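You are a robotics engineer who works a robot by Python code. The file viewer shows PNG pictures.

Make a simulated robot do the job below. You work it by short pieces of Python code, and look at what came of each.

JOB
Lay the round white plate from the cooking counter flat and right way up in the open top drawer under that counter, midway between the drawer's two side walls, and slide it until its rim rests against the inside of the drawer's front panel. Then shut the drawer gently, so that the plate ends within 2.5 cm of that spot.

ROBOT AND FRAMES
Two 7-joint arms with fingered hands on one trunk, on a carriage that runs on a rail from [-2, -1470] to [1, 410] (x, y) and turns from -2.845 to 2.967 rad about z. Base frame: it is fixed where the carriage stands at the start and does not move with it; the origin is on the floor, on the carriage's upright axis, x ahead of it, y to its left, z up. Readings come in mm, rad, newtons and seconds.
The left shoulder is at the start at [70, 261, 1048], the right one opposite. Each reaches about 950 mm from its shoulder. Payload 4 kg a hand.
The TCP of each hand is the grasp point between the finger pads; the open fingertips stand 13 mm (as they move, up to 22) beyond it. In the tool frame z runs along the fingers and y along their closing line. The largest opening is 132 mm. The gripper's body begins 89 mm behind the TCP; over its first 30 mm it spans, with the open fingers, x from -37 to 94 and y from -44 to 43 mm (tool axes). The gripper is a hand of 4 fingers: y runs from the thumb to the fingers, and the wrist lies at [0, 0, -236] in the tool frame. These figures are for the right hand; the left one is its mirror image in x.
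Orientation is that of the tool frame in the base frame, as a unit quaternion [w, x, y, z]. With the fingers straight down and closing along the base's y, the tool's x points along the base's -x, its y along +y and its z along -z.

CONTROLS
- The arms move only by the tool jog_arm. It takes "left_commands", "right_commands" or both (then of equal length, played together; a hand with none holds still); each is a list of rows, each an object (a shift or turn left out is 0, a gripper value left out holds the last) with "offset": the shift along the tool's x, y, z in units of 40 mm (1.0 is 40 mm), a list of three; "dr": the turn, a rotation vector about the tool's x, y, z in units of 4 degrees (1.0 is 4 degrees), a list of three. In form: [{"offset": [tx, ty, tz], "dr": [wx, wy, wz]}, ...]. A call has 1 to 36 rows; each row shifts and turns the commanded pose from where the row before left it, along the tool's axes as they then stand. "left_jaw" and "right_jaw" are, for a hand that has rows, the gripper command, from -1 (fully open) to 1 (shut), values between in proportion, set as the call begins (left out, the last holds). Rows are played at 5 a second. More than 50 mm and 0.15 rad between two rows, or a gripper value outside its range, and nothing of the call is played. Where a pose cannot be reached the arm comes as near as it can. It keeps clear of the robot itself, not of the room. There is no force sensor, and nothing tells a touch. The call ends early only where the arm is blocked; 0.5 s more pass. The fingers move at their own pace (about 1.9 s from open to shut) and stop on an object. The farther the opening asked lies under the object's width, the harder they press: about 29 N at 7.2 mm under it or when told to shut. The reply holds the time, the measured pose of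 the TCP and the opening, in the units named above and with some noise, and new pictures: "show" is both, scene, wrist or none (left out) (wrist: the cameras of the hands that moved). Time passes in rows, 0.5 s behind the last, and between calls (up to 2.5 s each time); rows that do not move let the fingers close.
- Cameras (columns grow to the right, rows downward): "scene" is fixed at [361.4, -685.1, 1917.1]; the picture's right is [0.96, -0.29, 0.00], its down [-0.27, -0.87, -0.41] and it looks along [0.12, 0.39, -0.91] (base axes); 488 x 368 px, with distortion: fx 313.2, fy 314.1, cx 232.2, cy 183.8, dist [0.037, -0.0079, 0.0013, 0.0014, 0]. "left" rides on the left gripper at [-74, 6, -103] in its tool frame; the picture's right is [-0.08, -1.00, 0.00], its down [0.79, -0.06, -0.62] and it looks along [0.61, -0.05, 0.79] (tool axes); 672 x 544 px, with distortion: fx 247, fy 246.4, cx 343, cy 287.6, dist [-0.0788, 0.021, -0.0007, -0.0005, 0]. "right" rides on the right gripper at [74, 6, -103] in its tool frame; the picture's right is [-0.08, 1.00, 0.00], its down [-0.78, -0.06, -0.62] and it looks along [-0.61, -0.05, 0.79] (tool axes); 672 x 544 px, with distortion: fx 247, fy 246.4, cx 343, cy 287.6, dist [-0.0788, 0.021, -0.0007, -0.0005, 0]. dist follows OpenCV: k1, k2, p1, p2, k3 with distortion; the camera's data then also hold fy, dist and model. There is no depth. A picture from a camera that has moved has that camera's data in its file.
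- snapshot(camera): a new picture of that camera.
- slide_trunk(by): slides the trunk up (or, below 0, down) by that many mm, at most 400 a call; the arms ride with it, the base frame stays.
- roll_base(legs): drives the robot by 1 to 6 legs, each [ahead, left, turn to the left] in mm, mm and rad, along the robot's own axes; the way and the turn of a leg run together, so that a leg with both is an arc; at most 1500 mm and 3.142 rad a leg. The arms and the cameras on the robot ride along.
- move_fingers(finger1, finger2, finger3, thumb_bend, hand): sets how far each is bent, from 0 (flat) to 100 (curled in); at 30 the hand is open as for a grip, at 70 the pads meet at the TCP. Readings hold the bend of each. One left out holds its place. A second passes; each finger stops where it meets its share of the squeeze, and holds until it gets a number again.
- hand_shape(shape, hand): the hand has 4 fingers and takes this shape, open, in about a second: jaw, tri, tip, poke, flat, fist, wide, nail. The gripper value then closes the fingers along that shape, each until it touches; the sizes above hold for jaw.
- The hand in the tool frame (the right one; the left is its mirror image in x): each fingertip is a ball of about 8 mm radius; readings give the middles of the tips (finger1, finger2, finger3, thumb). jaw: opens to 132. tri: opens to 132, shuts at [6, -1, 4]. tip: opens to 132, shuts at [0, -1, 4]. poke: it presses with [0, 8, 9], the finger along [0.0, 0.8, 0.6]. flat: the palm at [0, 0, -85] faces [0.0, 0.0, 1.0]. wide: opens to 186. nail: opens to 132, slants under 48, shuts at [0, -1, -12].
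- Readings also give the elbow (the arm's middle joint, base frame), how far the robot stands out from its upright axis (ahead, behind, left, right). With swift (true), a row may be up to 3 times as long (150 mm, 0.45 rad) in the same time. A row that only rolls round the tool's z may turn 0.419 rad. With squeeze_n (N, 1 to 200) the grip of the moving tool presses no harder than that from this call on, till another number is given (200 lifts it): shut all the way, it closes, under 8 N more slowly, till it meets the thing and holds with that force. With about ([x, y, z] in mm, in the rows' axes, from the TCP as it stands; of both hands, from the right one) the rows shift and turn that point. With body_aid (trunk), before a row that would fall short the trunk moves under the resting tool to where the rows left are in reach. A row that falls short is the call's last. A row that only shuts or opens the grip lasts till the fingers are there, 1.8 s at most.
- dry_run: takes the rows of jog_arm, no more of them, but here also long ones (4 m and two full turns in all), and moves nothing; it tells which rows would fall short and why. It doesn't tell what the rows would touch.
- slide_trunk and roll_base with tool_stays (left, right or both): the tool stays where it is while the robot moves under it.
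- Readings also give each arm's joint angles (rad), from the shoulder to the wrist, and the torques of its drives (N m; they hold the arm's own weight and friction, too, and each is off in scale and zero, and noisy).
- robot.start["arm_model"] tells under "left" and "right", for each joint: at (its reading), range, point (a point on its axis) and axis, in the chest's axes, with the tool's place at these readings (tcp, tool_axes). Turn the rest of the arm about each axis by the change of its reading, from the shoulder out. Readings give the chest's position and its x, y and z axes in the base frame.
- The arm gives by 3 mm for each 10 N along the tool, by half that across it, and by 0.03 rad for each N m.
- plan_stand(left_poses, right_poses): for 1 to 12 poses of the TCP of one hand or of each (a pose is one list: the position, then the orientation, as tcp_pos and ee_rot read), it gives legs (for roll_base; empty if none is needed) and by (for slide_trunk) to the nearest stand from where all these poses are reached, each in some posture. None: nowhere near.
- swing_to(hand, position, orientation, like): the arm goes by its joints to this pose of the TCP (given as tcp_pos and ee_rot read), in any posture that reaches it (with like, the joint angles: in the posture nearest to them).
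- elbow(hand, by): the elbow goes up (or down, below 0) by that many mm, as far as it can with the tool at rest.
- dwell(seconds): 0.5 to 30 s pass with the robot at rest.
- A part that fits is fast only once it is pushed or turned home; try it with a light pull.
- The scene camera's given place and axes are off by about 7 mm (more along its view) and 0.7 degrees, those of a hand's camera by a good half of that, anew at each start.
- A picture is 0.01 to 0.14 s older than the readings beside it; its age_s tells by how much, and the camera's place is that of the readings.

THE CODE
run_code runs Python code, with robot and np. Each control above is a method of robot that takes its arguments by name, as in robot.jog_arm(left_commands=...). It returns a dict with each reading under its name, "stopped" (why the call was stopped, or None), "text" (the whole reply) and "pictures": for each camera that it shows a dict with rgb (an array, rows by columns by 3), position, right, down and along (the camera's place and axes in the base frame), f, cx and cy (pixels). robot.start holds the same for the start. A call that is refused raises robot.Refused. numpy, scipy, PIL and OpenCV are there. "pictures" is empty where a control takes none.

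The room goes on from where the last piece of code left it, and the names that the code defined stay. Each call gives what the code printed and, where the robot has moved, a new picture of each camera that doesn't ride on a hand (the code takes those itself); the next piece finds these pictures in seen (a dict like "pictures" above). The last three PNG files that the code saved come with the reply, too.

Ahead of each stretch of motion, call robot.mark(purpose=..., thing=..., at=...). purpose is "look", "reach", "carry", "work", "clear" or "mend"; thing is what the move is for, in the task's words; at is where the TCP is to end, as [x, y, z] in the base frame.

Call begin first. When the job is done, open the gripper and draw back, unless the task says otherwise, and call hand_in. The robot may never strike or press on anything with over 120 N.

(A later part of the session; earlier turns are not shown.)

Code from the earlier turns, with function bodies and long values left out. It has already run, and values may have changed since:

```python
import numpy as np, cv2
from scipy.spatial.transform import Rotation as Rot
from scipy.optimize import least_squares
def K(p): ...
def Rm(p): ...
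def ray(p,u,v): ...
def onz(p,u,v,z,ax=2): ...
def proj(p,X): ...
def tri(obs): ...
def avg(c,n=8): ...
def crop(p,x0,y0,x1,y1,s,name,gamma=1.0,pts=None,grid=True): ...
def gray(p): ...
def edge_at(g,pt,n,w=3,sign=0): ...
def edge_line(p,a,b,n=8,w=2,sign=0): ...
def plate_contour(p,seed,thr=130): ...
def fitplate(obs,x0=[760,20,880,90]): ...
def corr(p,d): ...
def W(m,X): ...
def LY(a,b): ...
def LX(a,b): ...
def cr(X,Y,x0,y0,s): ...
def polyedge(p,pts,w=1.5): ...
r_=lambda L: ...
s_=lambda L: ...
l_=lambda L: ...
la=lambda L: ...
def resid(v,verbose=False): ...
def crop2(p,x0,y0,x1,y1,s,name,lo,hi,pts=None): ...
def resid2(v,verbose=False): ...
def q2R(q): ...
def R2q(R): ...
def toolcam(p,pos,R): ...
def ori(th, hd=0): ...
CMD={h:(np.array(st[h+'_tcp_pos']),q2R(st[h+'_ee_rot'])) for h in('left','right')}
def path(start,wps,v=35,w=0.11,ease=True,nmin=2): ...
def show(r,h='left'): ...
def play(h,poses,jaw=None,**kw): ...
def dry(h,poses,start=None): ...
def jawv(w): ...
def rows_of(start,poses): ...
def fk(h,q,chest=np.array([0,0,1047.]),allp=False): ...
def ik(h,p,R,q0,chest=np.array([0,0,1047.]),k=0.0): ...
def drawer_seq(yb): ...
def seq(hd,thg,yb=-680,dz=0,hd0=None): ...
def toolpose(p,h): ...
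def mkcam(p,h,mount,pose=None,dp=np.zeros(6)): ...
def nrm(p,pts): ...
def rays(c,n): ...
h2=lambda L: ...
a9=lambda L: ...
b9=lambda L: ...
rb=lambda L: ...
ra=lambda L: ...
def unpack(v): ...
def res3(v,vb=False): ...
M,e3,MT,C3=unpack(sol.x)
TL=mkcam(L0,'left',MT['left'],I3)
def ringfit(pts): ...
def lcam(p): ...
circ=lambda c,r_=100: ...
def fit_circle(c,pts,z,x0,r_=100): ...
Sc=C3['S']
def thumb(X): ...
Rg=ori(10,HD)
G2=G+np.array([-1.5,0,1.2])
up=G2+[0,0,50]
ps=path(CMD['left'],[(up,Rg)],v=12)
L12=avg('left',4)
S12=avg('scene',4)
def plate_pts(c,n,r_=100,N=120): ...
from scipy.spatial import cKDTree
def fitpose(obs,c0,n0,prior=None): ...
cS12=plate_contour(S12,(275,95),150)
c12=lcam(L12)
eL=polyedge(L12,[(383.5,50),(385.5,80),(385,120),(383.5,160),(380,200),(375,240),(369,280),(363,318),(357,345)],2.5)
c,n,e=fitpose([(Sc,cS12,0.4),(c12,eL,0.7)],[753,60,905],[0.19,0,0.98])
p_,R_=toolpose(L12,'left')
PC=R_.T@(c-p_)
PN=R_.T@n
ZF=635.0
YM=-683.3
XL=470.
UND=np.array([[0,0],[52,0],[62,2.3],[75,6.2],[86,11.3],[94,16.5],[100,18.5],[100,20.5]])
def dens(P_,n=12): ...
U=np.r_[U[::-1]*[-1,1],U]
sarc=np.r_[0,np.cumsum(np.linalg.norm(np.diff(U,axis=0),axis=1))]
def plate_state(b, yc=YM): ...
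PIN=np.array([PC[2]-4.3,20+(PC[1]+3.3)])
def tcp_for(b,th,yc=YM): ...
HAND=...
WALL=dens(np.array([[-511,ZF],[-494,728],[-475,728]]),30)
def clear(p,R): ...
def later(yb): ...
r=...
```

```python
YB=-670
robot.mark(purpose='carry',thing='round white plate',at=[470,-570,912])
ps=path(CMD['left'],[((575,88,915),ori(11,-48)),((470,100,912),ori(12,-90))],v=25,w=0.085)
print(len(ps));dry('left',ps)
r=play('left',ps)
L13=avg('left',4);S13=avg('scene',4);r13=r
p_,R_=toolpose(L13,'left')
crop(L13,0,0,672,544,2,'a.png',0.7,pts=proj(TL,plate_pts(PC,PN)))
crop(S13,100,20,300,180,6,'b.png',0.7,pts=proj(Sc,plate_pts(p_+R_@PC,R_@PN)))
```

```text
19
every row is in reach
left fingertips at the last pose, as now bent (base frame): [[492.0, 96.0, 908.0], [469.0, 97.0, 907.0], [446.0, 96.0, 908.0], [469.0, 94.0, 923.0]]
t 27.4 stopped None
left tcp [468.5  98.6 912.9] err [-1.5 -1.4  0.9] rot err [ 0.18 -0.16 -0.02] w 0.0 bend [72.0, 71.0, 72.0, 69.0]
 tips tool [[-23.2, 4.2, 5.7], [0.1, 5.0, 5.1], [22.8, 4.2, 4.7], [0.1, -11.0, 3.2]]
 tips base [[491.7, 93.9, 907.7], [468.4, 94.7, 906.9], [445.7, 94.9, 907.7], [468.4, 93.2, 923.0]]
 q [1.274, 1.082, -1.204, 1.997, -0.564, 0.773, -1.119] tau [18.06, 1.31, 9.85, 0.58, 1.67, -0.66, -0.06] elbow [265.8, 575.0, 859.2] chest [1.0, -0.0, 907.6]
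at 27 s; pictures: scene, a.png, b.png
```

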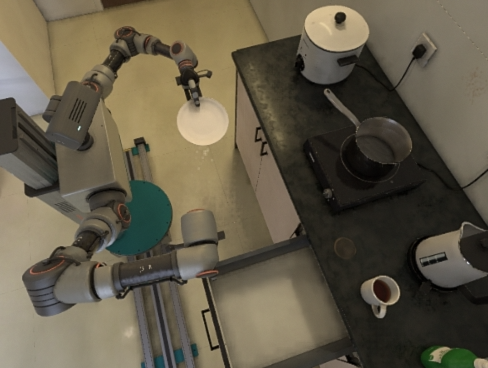

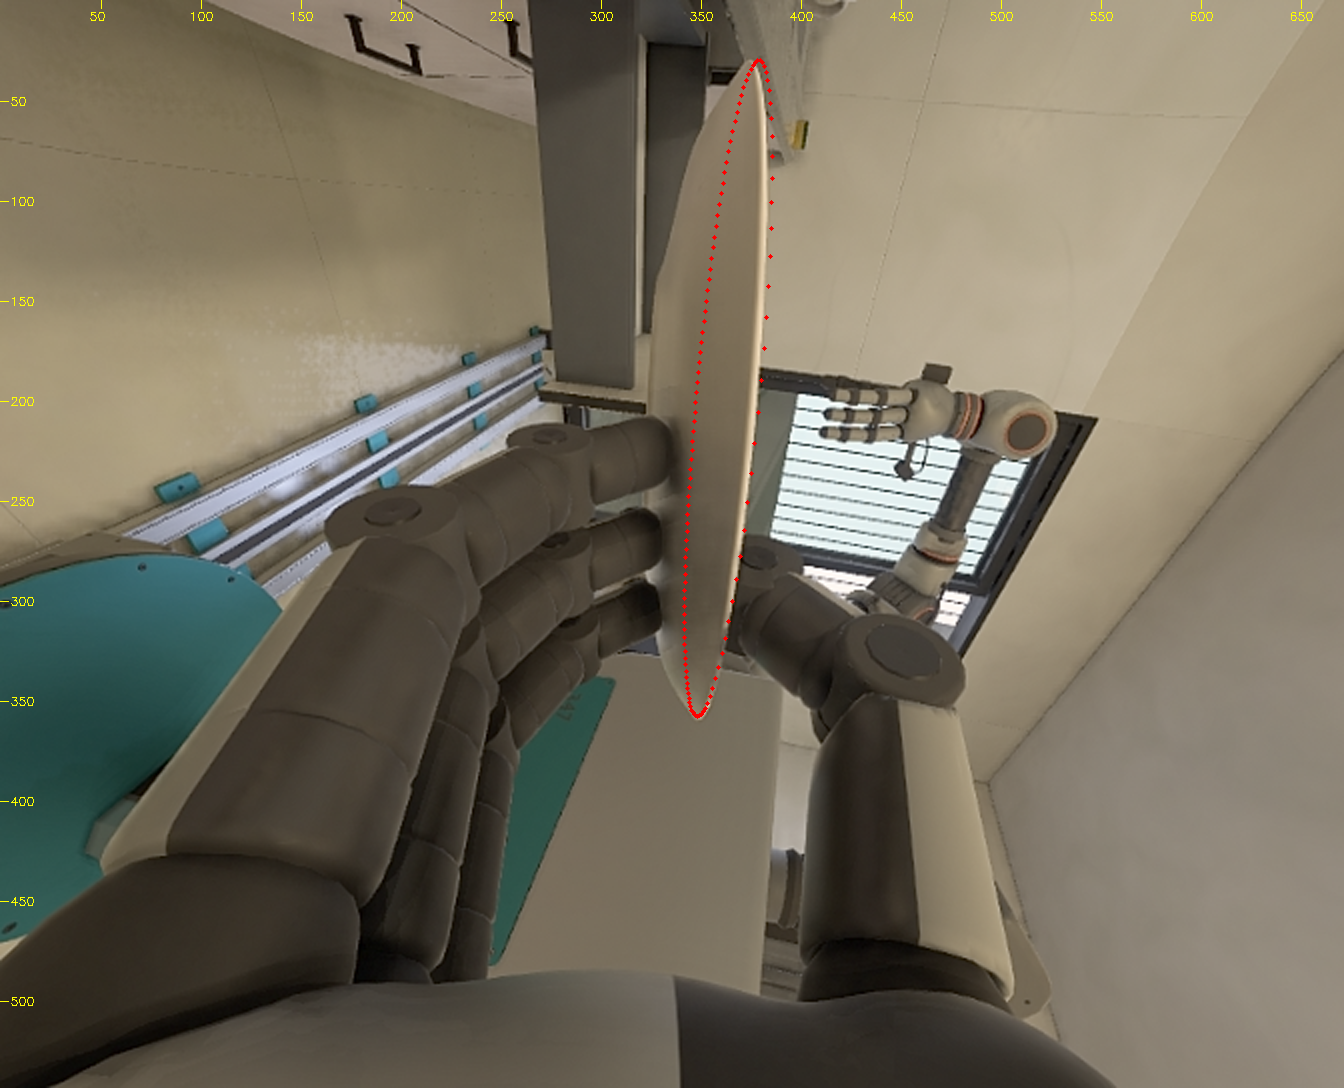

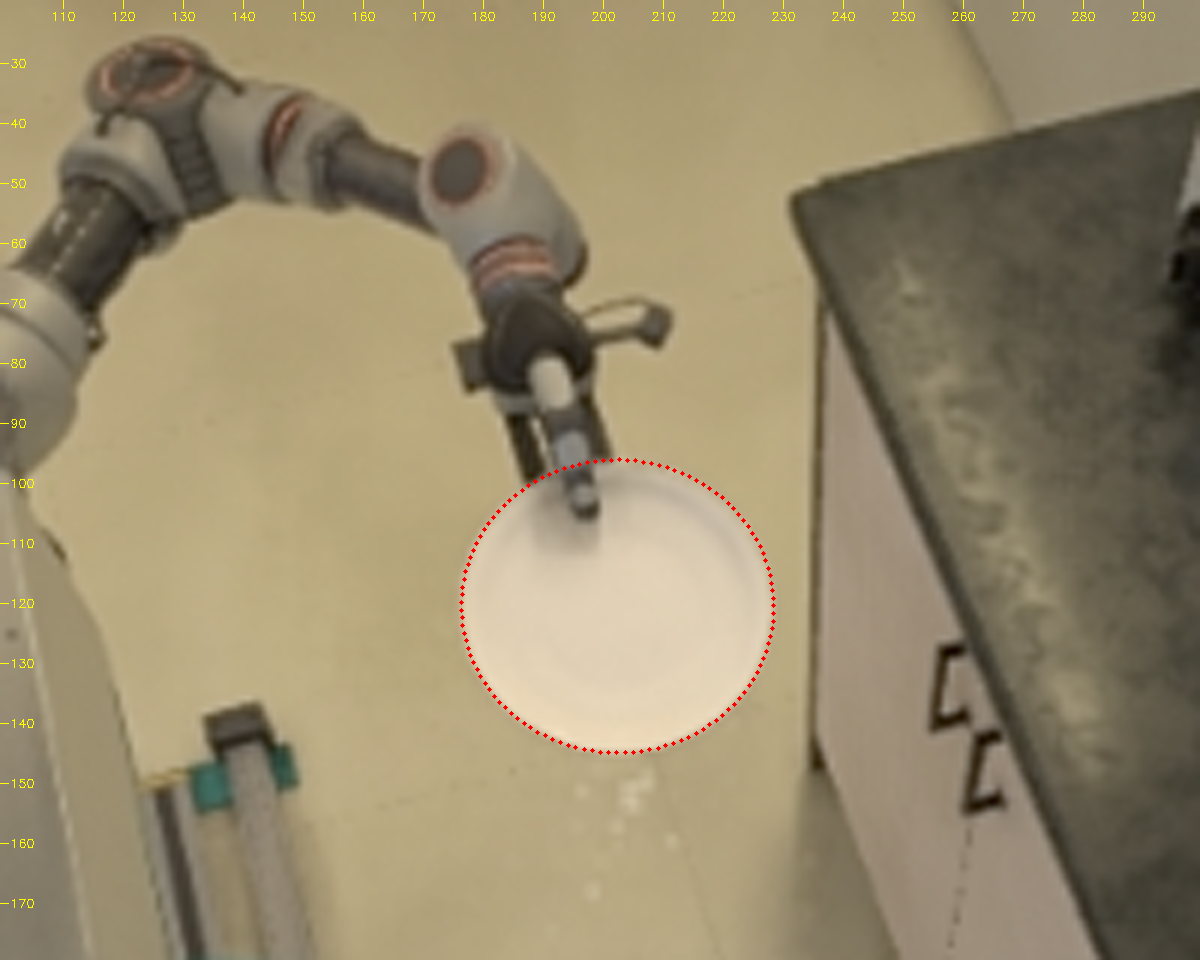

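```python
b0=np.array(r13['robot x, y, heading'])
r=robot.roll_base(legs=[[0,YB,0]])
b1=np.array(r['robot x, y, heading']);print(b0,b1)
def moved(C,b0,b1):
    Rz=Rot.from_euler('z',b1[2]-b0[2]).as_matrix();return (Rz@(C[0]-[b0[0],b0[1],0])+[b1[0],b1[1],0],Rz@C[1])
for h in CMD: CMD[h]=moved(CMD[h],b0,b1)
show(r);r14=r
L14=avg('left',4);S14=avg('scene',4);R14=avg('right',4)
p_,R_=toolpose(L14,'left');print(p_)
def model_pts(dx=0):
    m=M;L=[]
    for a,b in[('xi','zp'),('xo','zp'),('xi','zf')]: L+=[W(m,[m[a]+dx,y,m[b]]) for y in np.linspace(m['ypl'] if b=='zp' else m['yli'],m['ypr'] if b=='zp' else m['yri'],30)]
    for a,b in[('yli','zf'),('yri','zf'),('ylo','zw'),('ylt','zw'),('yro','zw'),('yrt','zw')]: L+=[W(m,[x+dx,m[a],m[b]]) for x in np.linspace(m['xi'],m['xb'],30)]
    return np.array(L)
def vis(c,X): X=np.array(X);d=(X-c['position'])@Rm(c);return proj(c,X[(d[:,2]>10)&(np.hypot(d[:,0],d[:,1])<2.2*d[:,2])])
crop(L14,0,0,672,544,2,'a.png',0.7,pts=np.r_[proj(TL,plate_pts(PC,PN,N=40)),vis(lcam(L14),model_pts())])
crop(S14,130,170,380,368,5,'b.png',0.7,pts=np.r_[proj(Sc,plate_pts(p_+R_@PC,R_@PN,N=40)),vis(Sc,model_pts())])
crop(R14,0,0,672,544,2,'c.png',0.7,pts=vis(mkcam(R14,'right',MT['right']),model_pts()))
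```

```text
[-4.2  2.5  0. ] [-3.500e+00 -6.738e+02 -3.000e-03]
t 31.3 stopped None
left tcp [ 468.  -575.8  912.2] err [-3.   1.9  0.2] rot err [ 0.02 -0.06 -0.08] w 0.0 bend [72.0, 71.0, 72.0, 69.0]
 tips tool [[-23.2, 4.2, 5.7], [0.1, 5.0, 5.1], [22.8, 4.2, 4.7], [0.1, -11.0, 3.2]]
 tips base [[491.2, -580.6, 906.9], [467.9, -579.7, 906.2], [445.2, -579.4, 907.1], [467.9, -581.2, 922.3]]
 q [1.274, 1.08, -1.204, 1.995, -0.562, 0.773, -1.119] tau [16.89, 1.68, 9.91, 1.3, 1.64, -0.65, -0.12] elbow [266.7, -99.5, 857.2] chest [-0.8, -674.1, 907.0]
[ 467.27601556 -576.00879095  913.59107835]
at 31 s; pictures: scene, a.png, b.png, c.png
```

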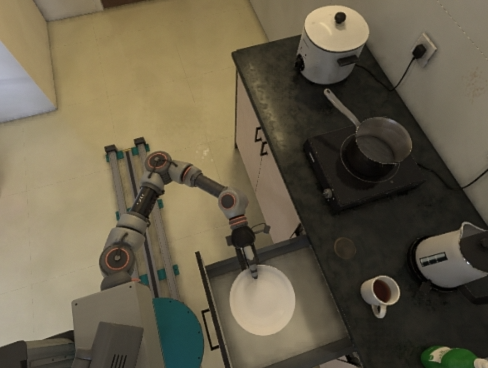

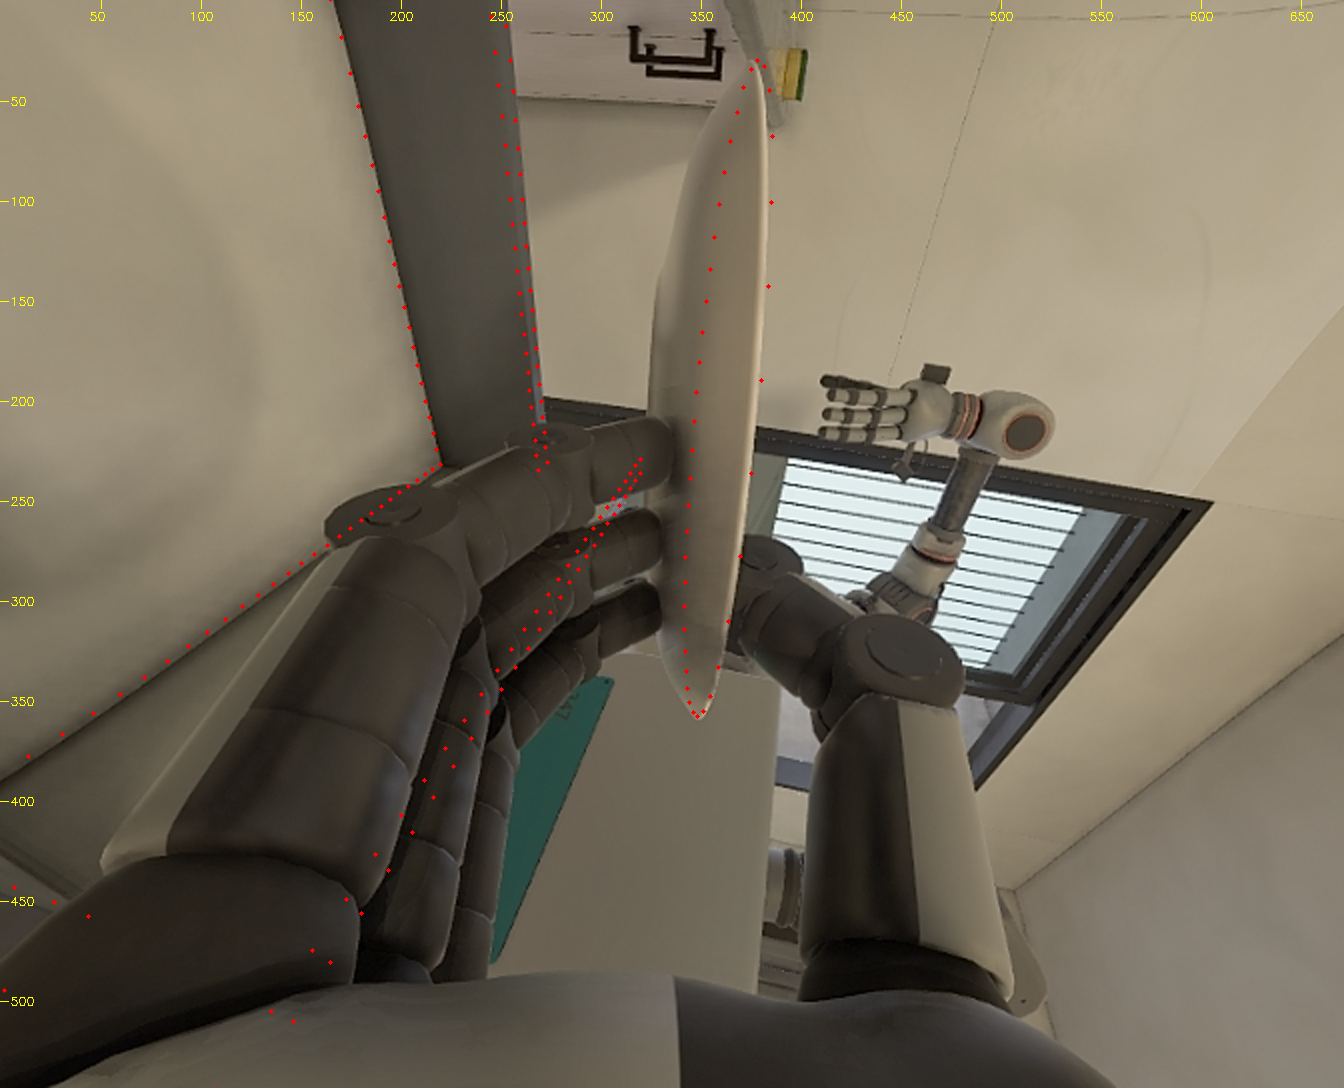

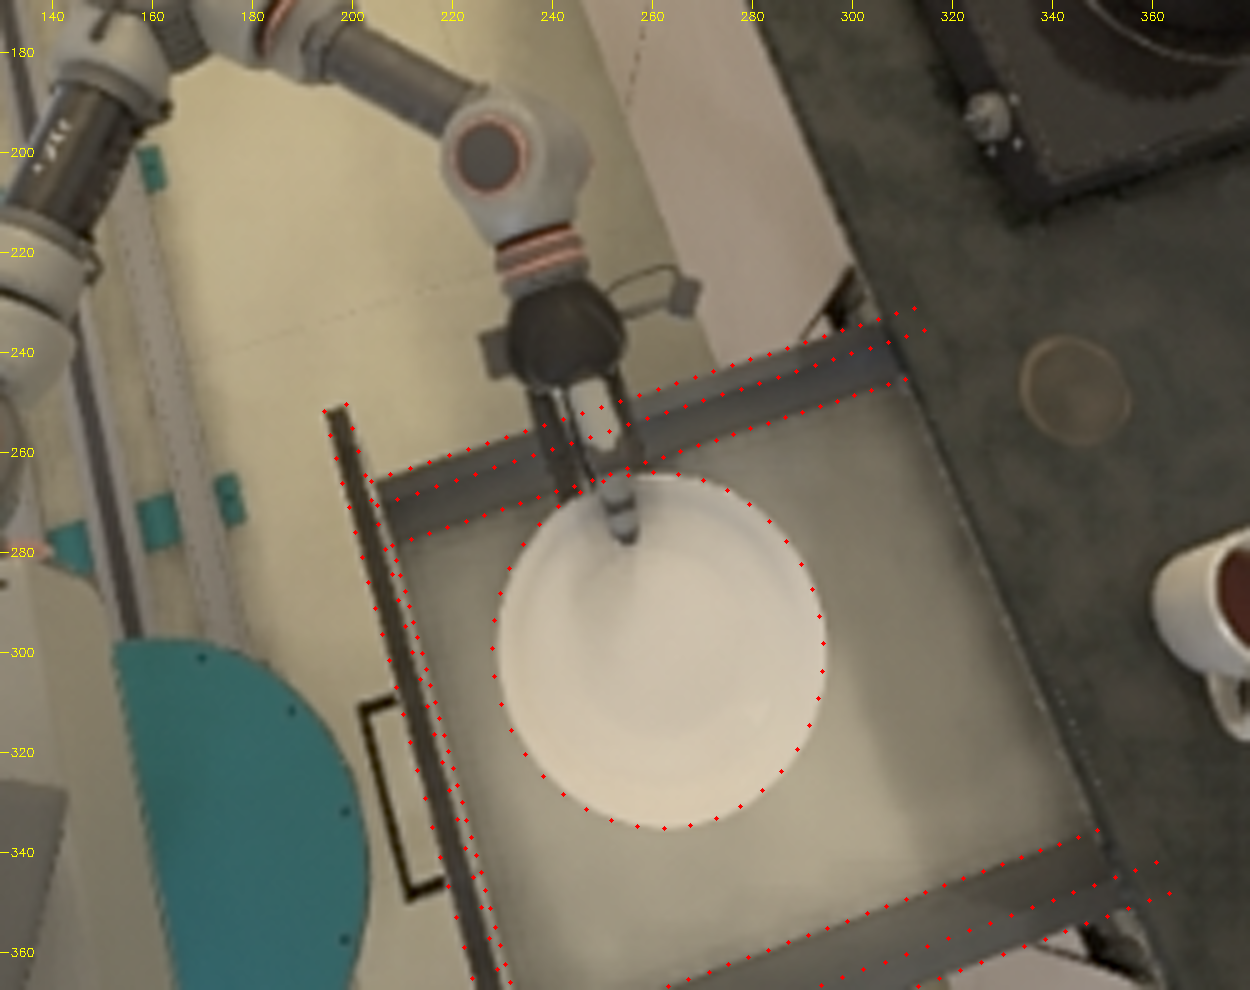

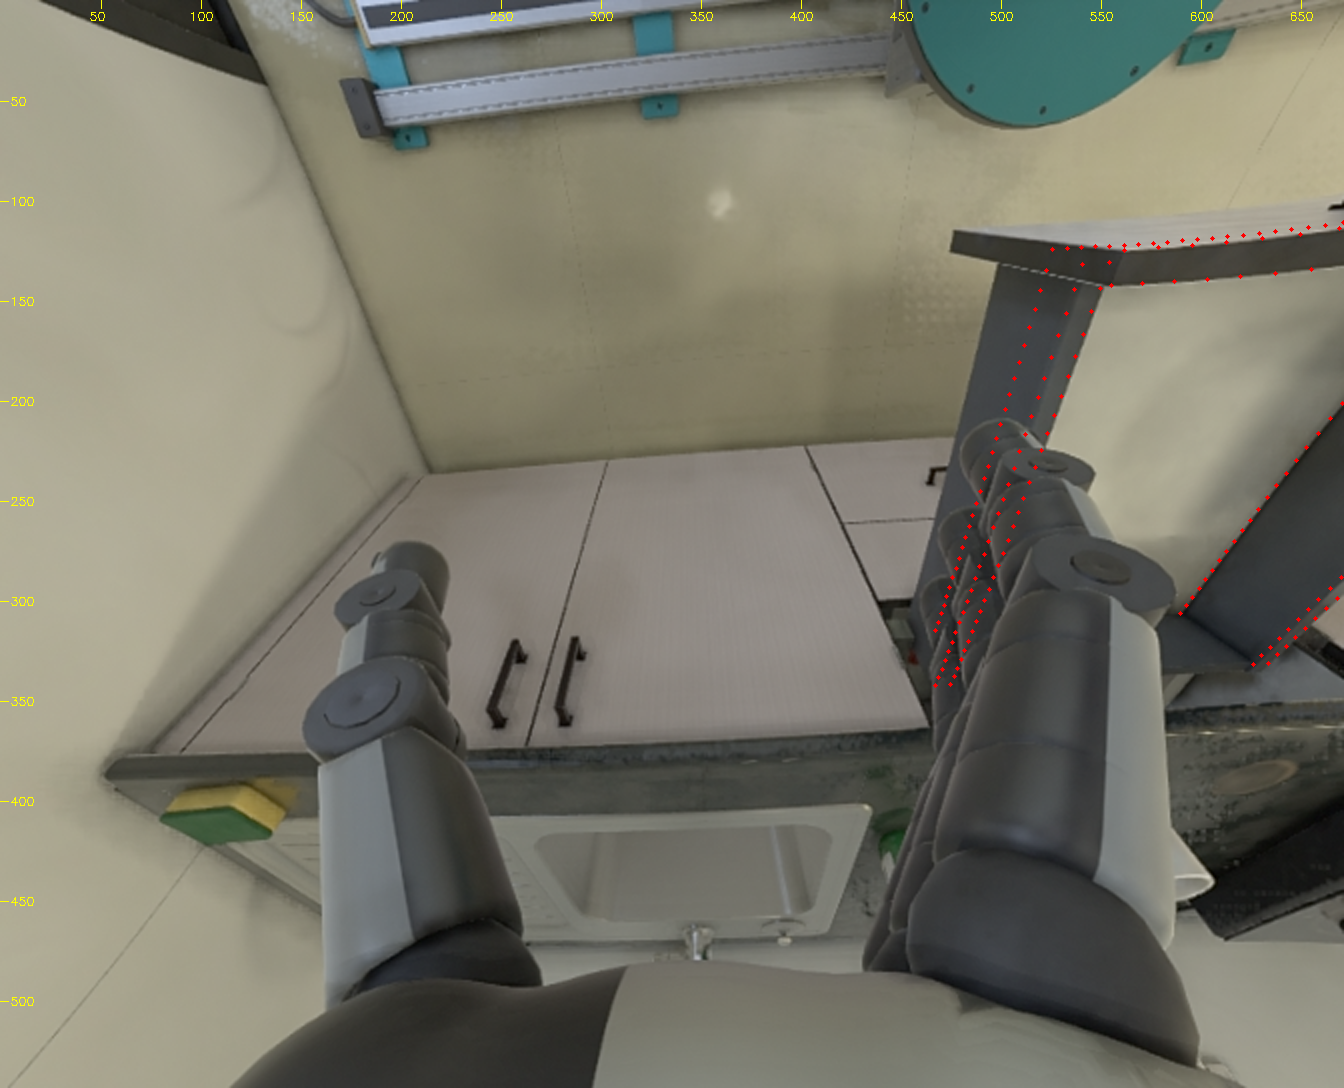

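```python
CMD['left']=(np.array([467.7,-575.9,912.7]),CMD['left'][1])
p0,R0_=tcp_for(35,34)
ps=path(CMD['left'],[((469,-610,825),ori(27,-90)),(p0+[0,0,8],R0_)],v=24,w=0.07)
ps+=[(p0+[0,0,3],R0_),tcp_for(34.5,34.5),tcp_for(33,36),tcp_for(31,38),tcp_for(28.5,40.5),tcp_for(26,43),tcp_for(24.5,44.5),tcp_for(24,45)]
for p,R in ps: print(p.round(1),clear(p,R),(plate_pts(p+R@PC,R@PN)[:,2].min()-ZF).round(1))
dry('left',ps)
robot.mark(purpose='carry',thing='round white plate',at=[float(a) for a in tcp_for(5,60)[0]])
r=play('left',ps)
L15=avg('left',4);S15=avg('scene',4);r15=r
def pred(b,yc=YM):
    y,z=plate_state(b,yc)([0,20]);return np.array([XL,y,z]),np.array([0,-np.sin(np.radians(b)),np.cos(np.radians(b))])
crop(L15,0,0,672,544,2,'a.png',0.7,pts=np.r_[vis(lcam(L15),plate_pts(*pred(24),N=60)),vis(lcam(L15),model_pts())])
crop(S15,130,170,380,368,5,'b.png',0.7,pts=np.r_[proj(Sc,plate_pts(*pred(24),N=40))])
```

```text
[ 467.8 -579.2  905.3] (np.float64(146.6), np.float64(235.4)) 245.0
[ 468.1 -586.2  889.3] (np.float64(135.0), np.float64(221.8)) 220.6
[ 468.4 -594.9  867.8] (np.float64(120.3), np.float64(203.6)) 188.0
[ 468.7 -603.   846.1] (np.float64(106.6), np.float64(185.2)) 155.3
[ 469.  -610.3  824.1] (np.float64(94.5), np.float64(166.7)) 122.9
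[ 469.3 -617.   802. ] (np.float64(80.2), np.float64(145.9)) 96.0
[ 469.5 -623.2  779.7] (np.float64(66.4), np.float64(124.2)) 68.9
[ 469.8 -628.8  757.2] (np.float64(52.8), np.float64(102.3)) 41.7
[ 469.9 -632.6  740.2] (np.float64(43.9), np.float64(85.8)) 21.2
[ 470.  -634.3  732.2] (np.float64(39.0), np.float64(78.0)) 11.7
[ 470.  -634.3  727.2] (np.float64(34.9), np.float64(73.0)) 6.7
[ 470.  -633.5  723. ] (np.float64(32.0), np.float64(69.0)) 1.1
[ 470.  -631.3  719.2] (np.float64(30.6), np.float64(65.8)) -6.7
[ 470.  -628.4  714.1] (np.float64(28.8), np.float64(61.4)) -17.1
[ 470.  -625.1  707.6] (np.float64(26.7), np.float64(55.9)) -30.0
[ 470.  -622.   701.3] (np.float64(24.9), np.float64(50.5)) -42.5
[ 470.  -620.3  697.7] (np.float64(24.1), np.float64(47.5)) -49.7
[ 470.  -619.8  696.6] (np.float64(23.9), np.float64(46.6)) -52.0
every row is in reach
left fingertips at the last pose, as now bent (base frame): [[494.0, -620.0, 691.0], [471.0, -620.0, 690.0], [448.0, -620.0, 691.0], [471.0, -630.0, 703.0]]
t 35.4 stopped None
left tcp [ 471.1 -621.7  696.9] err [ 1.1 -1.9  0.3] rot err [ 0.08 -0.15 -0.06] w 0.0 bend [72.0, 71.0, 72.0, 69.0]
 tips tool [[-23.2, 4.2, 5.7], [0.1, 5.0, 5.1], [22.8, 4.2, 4.7], [-0.5, -8.4, 2.5]]
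 tips base [[494.3, -622.8, 690.0], [471.0, -621.8, 689.8], [448.3, -622.0, 690.5], [471.6, -629.4, 701.1]]
 q [1.438, 0.867, -1.618, 1.92, -1.21, 0.808, -0.735] tau [19.77, -0.61, 9.6, 1.41, 1.3, -0.56, -0.03] elbow [334.8, -153.1, 874.8] chest [-0.4, -675.1, 909.4]
at 35 s; pictures: scene, a.png, b.png
```

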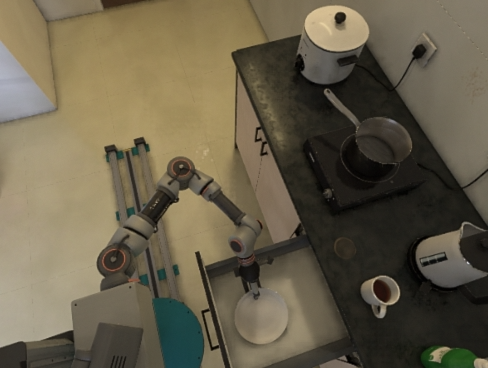

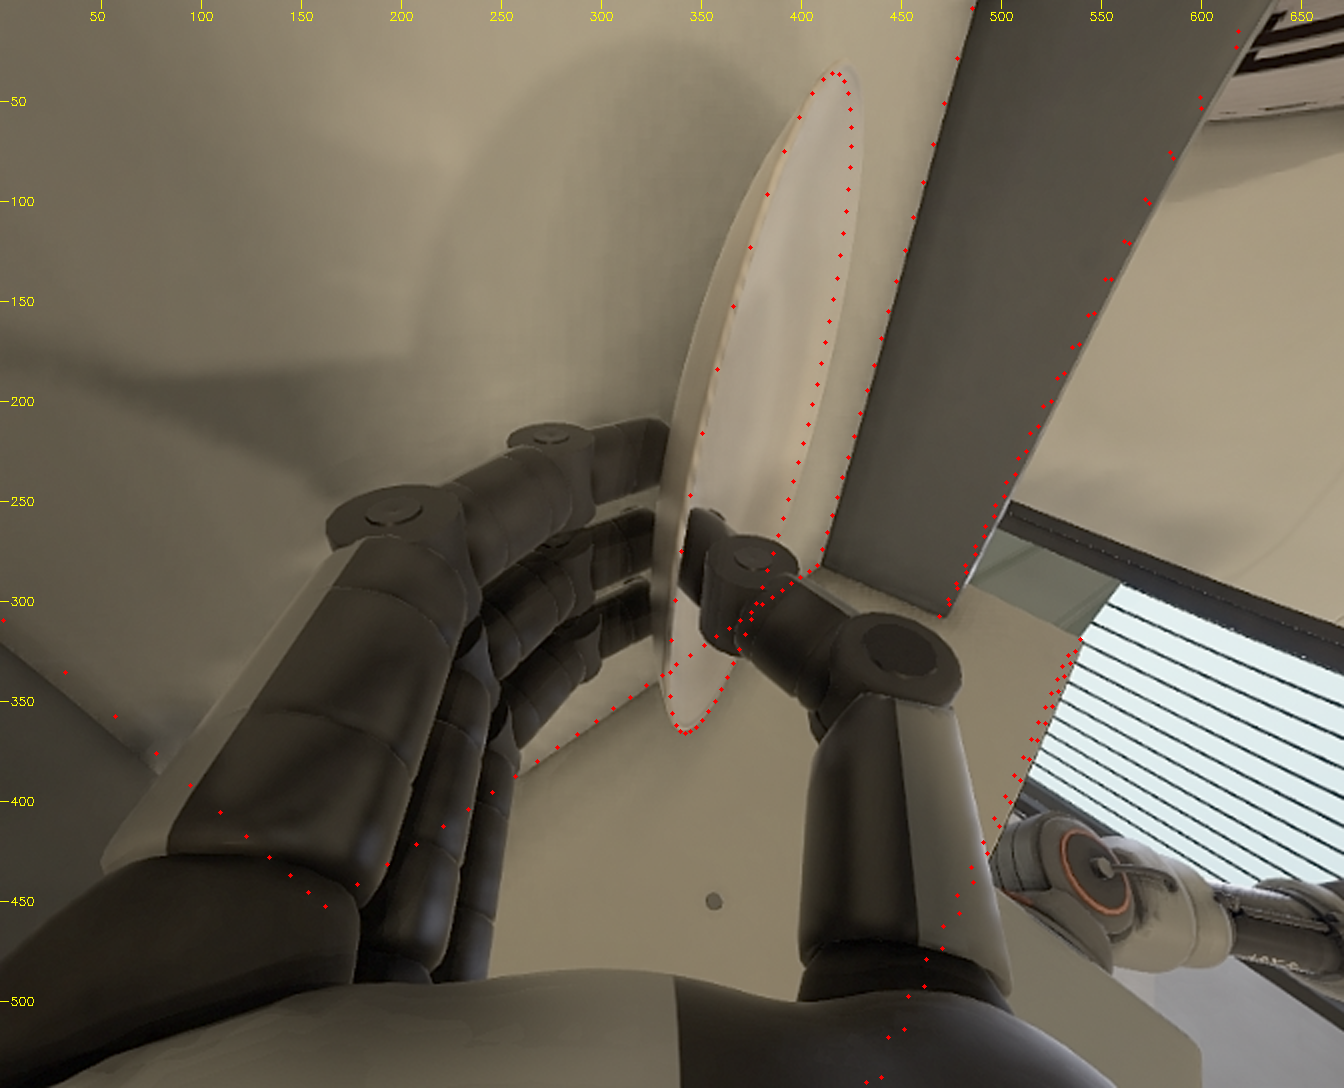

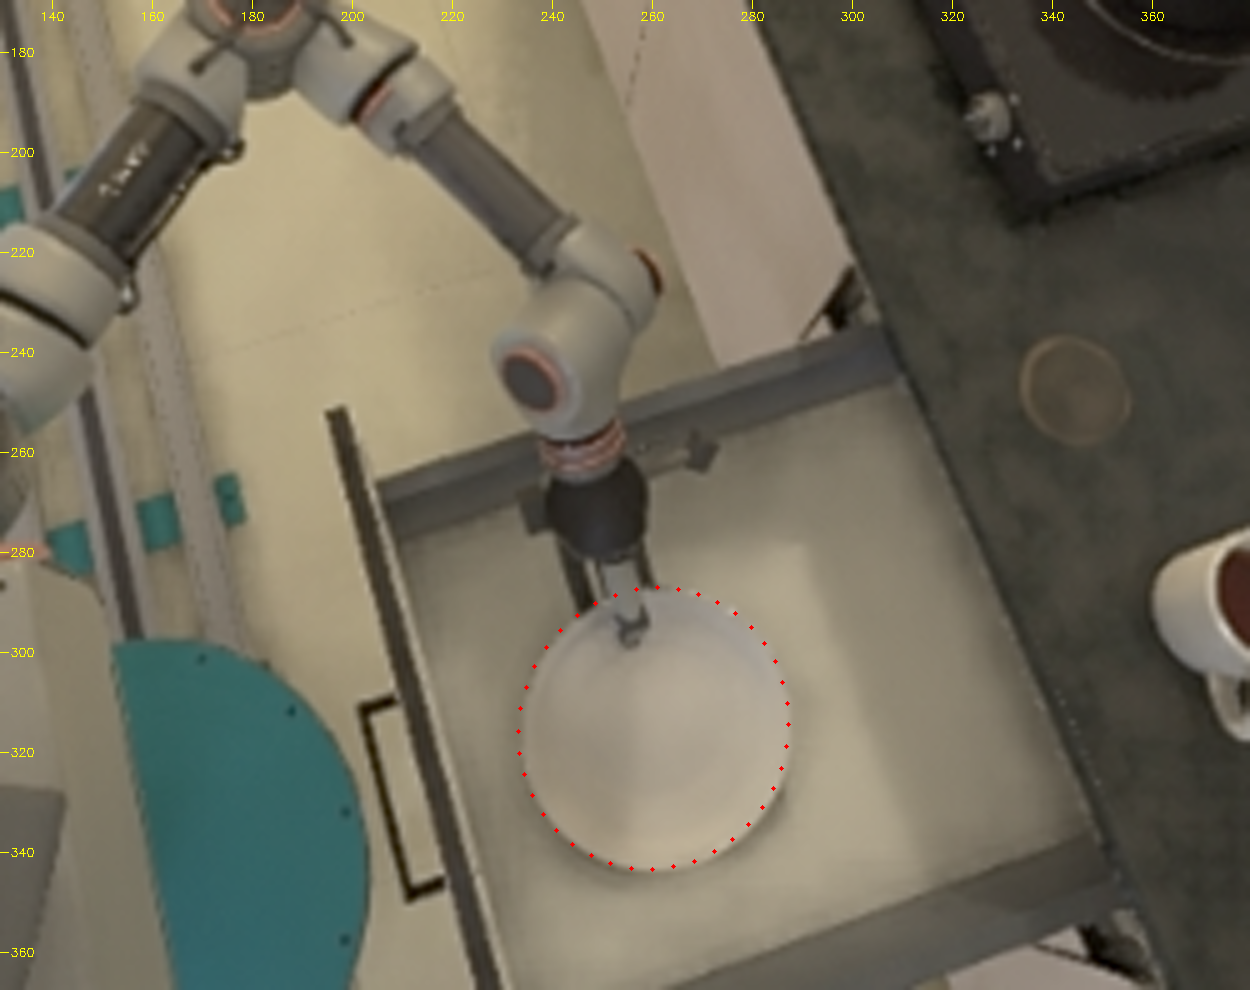

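```python
ps=[tcp_for(b,th) for b,th in[(23,46),(21,48),(18.5,50),(16,52),(13.5,54),(11,56),(9,57.5),(7.5,58.7),(6.5,59.5),(6,60)]]
for p,R in ps: print(p.round(1),clear(p,R))
r=play('left',ps,squeeze_n=8)
L16=avg('left',4);S16=avg('scene',4);r16=r
crop(L16,0,0,672,544,2,'a.png',0.7,pts=np.r_[vis(lcam(L16),plate_pts(*pred(6),N=60)),vis(lcam(L16),model_pts())])
crop(S16,130,170,380,368,5,'b.png',0.7,pts=np.r_[proj(Sc,plate_pts(*pred(6),N=40))])
```

```text
[ 470.  -618.8  694.3] (np.float64(23.6), np.float64(44.8))
[ 470.  -616.8  689.8] (np.float64(23.0), np.float64(40.2))
[ 470.  -614.7  683.9] (np.float64(21.3), np.float64(34.4))
[ 470.  -612.8  678.1] (np.float64(20.0), np.float64(28.6))
[ 470.  -611.1  672.7] (np.float64(19.3), np.float64(23.2))
[ 470.  -609.7  667.6] (np.float64(19.1), np.float64(18.1))
[ 470.  -608.8  663.5] (np.float64(19.1), np.float64(14.0))
[ 470.  -608.1  660.4] (np.float64(19.5), np.float64(11.0))
[ 470.  -607.8  658.3] (np.float64(19.8), np.float64(8.9))
[ 470.  -607.6  657.3] (np.float64(20.2), np.float64(7.9))
t 37.6 stopped None
left tcp [ 472.8 -607.6  658.5] err [2.8 0.  1.2] rot err [-0.38 -0.28 -0.16] w 0.0 bend [71.0, 70.0, 71.0, 69.0]
 tips tool [[-23.3, 4.6, 6.2], [0.2, 7.1, 6.5], [23.0, 6.3, 5.6], [-0.2, -10.7, 3.4]]
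 tips base [[496.1, -606.8, 650.9], [472.7, -604.8, 649.3], [449.8, -604.9, 650.4], [473.0, -618.6, 661.0]]
 q [1.562, 0.77, -1.742, 1.894, -1.367, 0.934, -0.548] tau [19.28, -1.24, 7.97, 0.68, 0.7, 0.05, -0.07] elbow [360.1, -177.3, 902.8] chest [-0.6, -675.0, 909.4]
at 38 s; pictures: scene, a.png, b.png
```

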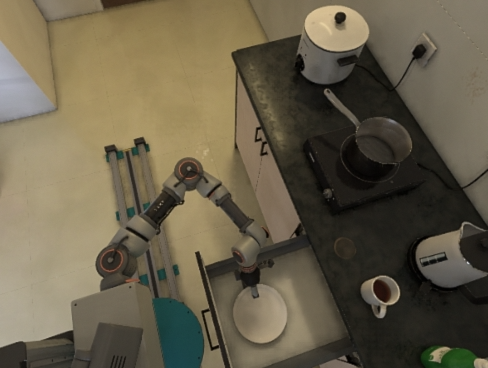

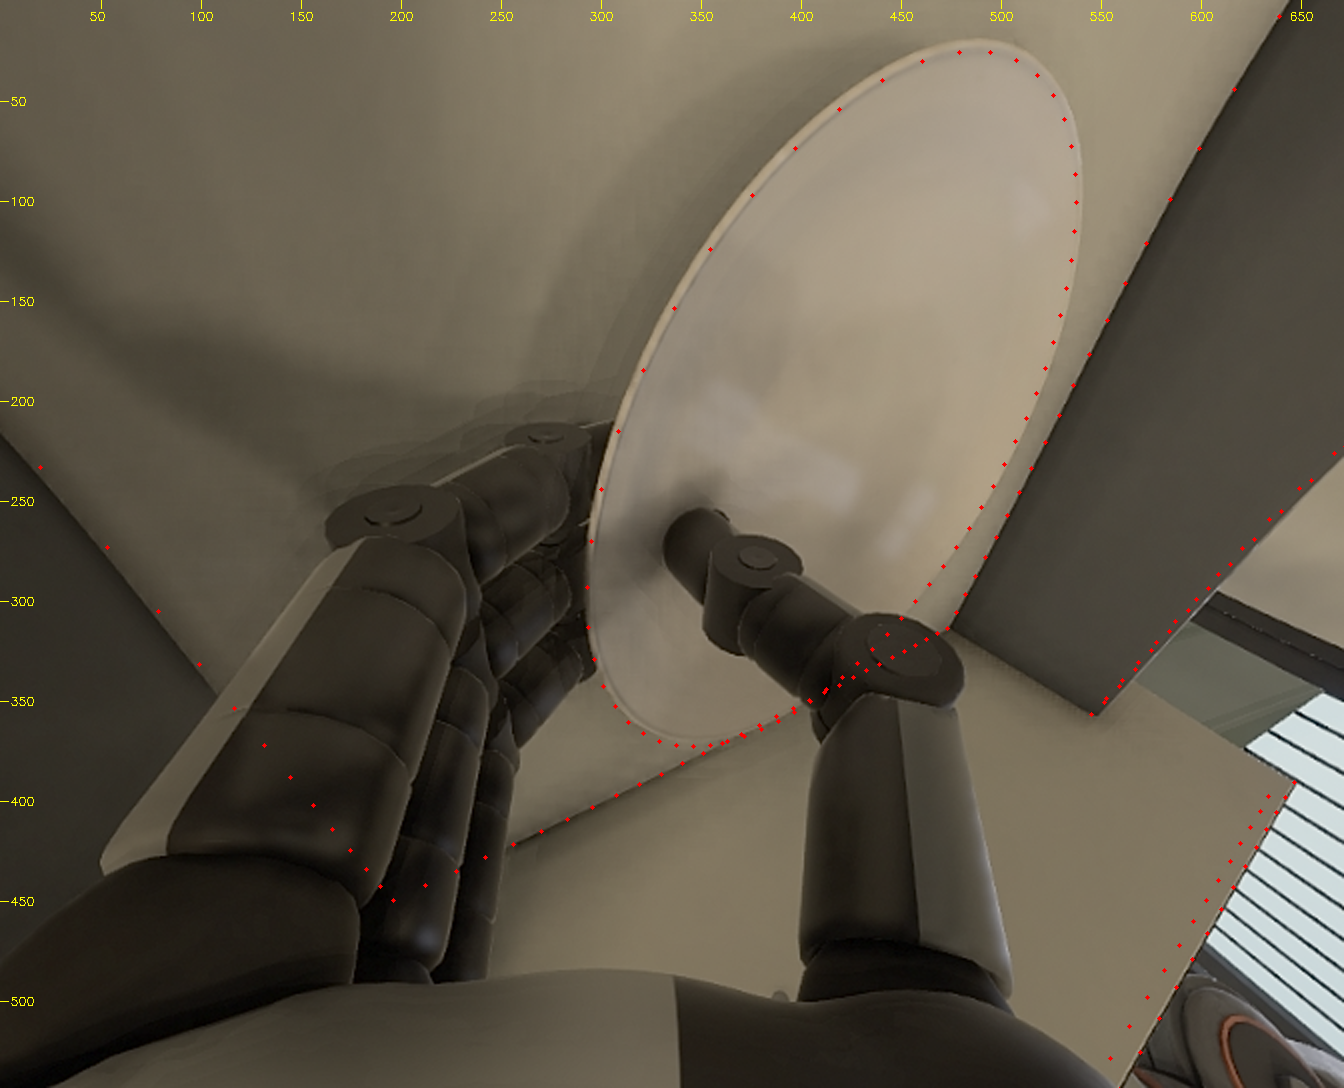

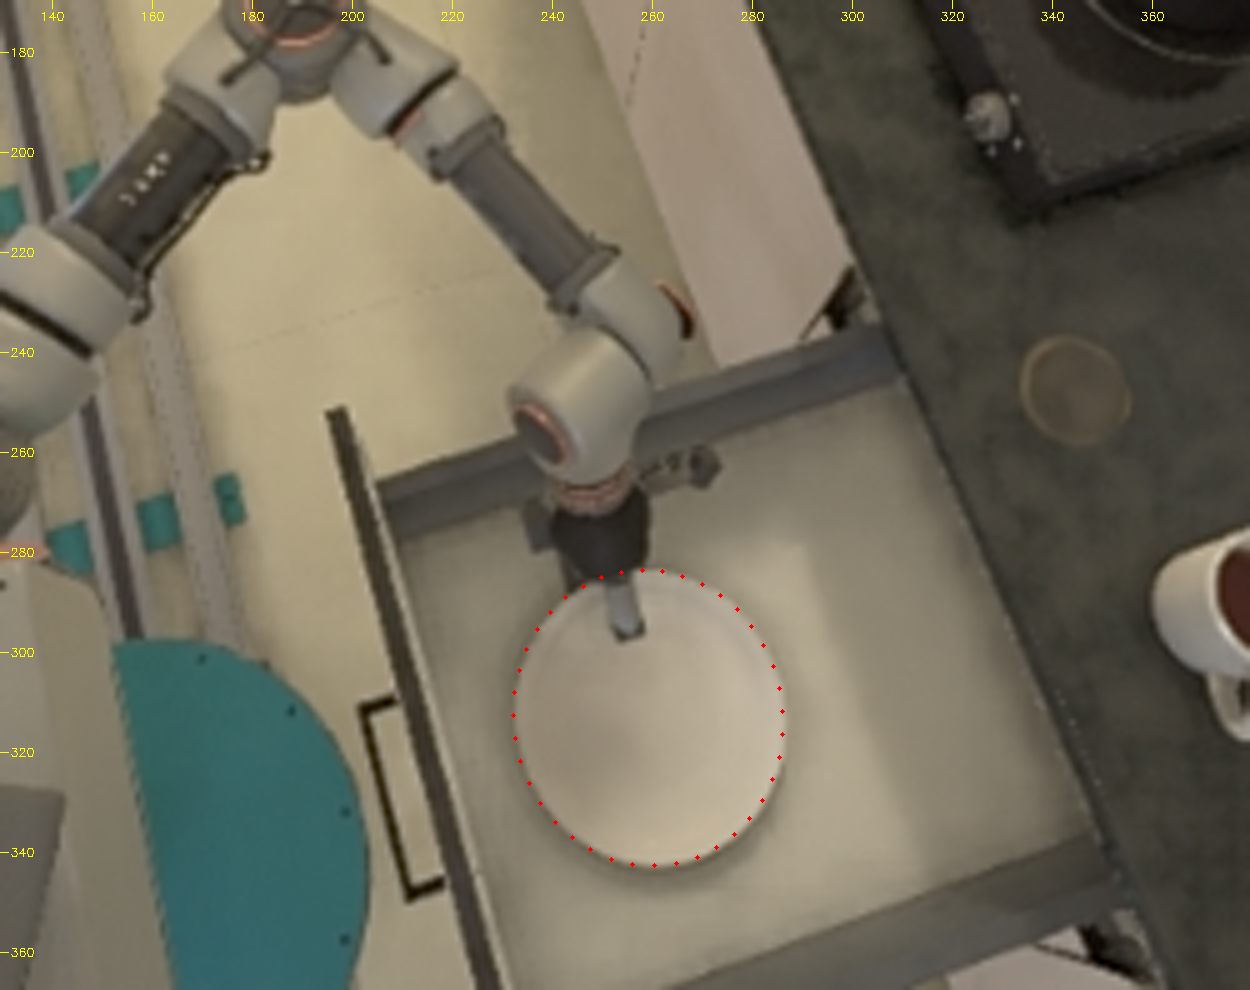

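```python
FT=np.array([0,5.5,6.0])
def fing(y,z,th,x=XL): R=ori(th,-90);return np.array([x,y,z])-R@FT,R
print(CMD['left'][0]+CMD['left'][1]@FT)
ps=[fing(*a) for a in[(-603.5,648.3,61),(-599.5,647.6,63),(-595,647,65.5),(-590,646.8,68.5),(-585,646.8,71.5),(-580,646.8,74.5),(-575,647,77),(-571,647.5,79),(-569,648,80)]]
for p,R in ps: print(p.round(1),clear(p,R),(p+R@[0,-48,4]).round(1))
robot.mark(purpose='clear',thing='round white plate',at=[float(a) for a in ps[-1][0]])
r=robot.move_fingers(thumb_bend=46,hand='left');show(r)
L17=avg('left',2)
crop(L17,0,0,672,544,2,'c.png',0.7)
```

```text
[ 470.         -605.84518178  649.3768034 ]
[ 470.  -605.4  656.2] (np.float64(19.7), np.float64(6.8)) [ 470.  -649.3  676. ]
[ 470.  -601.7  655.4] (np.float64(20.0), np.float64(6.1)) [ 470.  -646.3  673.7]
[ 470.  -597.5  654.7] (np.float64(21.3), np.float64(5.4)) [ 470.  -642.9  671. ]
[ 470.  -592.9  654.4] (np.float64(22.4), np.float64(5.2)) [ 470.  -639.   668.3]
[ 470.  -588.3  654.2] (np.float64(22.8), np.float64(5.2)) [ 470.  -635.1  665.7]
[ 470.  -583.7  654.1] (np.float64(22.8), np.float64(5.1)) [ 470. -631.  663.]
[ 470.  -579.   654.1] (np.float64(22.2), np.float64(5.3)) [ 470.  -626.7  661. ]
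[ 470.  -575.3  654.4] (np.float64(20.7), np.float64(5.7)) [ 470.  -623.1  659.7]
[ 470.  -573.4  654.9] (np.float64(19.7), np.float64(6.2)) [ 470.  -621.3  659.3]
t 38.9 stopped None
left tcp [ 472.5 -608.6  658. ] err [ 2.5 -1.   0.7] rot err [-0.02 -0.25 -0.05] w 25.4 bend [70.0, 70.0, 70.0, 61.0]
 tips tool [[-22.7, 6.1, 5.2], [0.2, 7.9, 7.8], [23.0, 6.3, 5.6], [-0.7, -26.8, 5.7]]
 tips base [[495.2, -605.9, 650.5], [472.3, -605.7, 647.3], [449.5, -605.9, 649.9], [473.1, -634.7, 666.5]]
 q [1.566, 0.766, -1.744, 1.892, -1.37, 0.939, -0.543] tau [19.91, -2.07, 8.89, 1.36, 1.07, -0.31, -0.03] elbow [360.7, -179.8, 904.6] chest [-0.5, -675.0, 909.4]
at 39 s; pictures: scene, c.png
```

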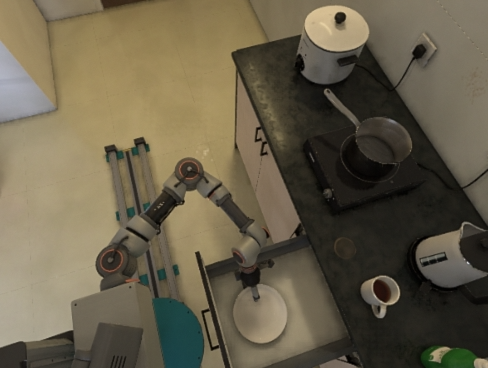

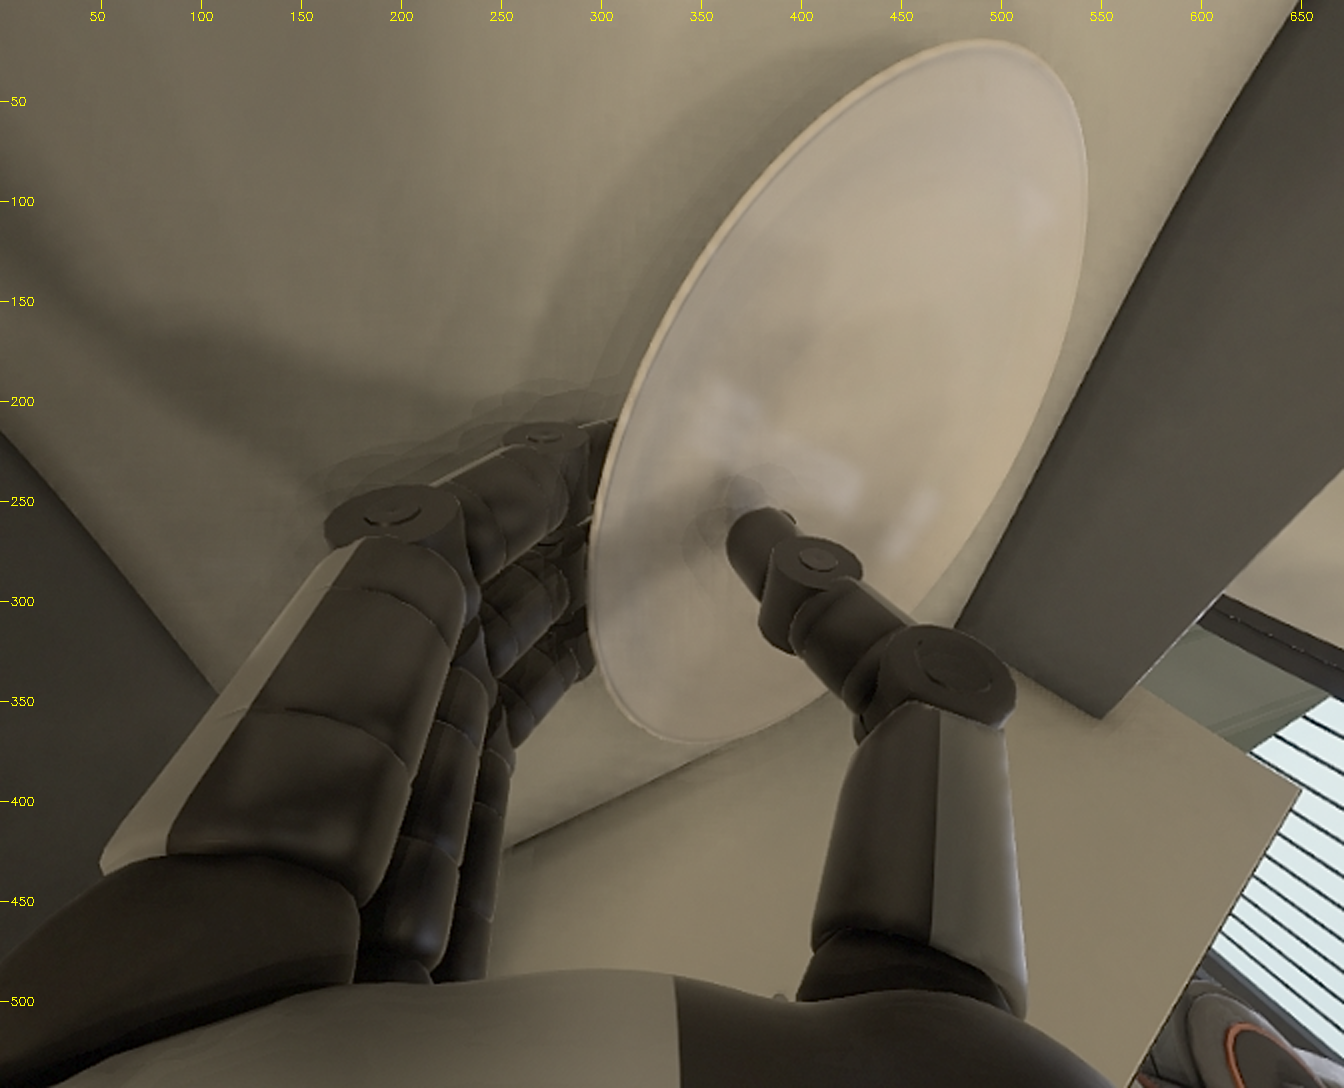

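```python
L17=avg('left',2)
crop(L17,250,150,600,450,2,'c.png',0.7,pts=proj(TL,[[0,-48,4],[0,-27,5]]))
g=gray(L17);uv=proj(TL,[[0,-48,4],[0,-27,5]]);print([g[int(v_),int(u_)] for u_,v_ in uv])
u_,v_=uv[1]
if g[int(v_)-8,int(u_)-8]>80:
    r=play('left',ps)
    L18=avg('left',4);S18=avg('scene',4);r18=r
    crop(L18,0,0,672,544,2,'a.png',0.7,pts=np.r_[vis(lcam(L18),plate_pts(*pred(0),N=60)),vis(lcam(L18),model_pts())])
    crop(S18,130,170,380,368,5,'b.png',0.7,pts=np.r_[proj(Sc,plate_pts(*pred(0),N=40))])
```

```text
[np.float64(29.333333333333332), np.float64(25.666666666666668)]
at 39 s; pictures: c.png
```

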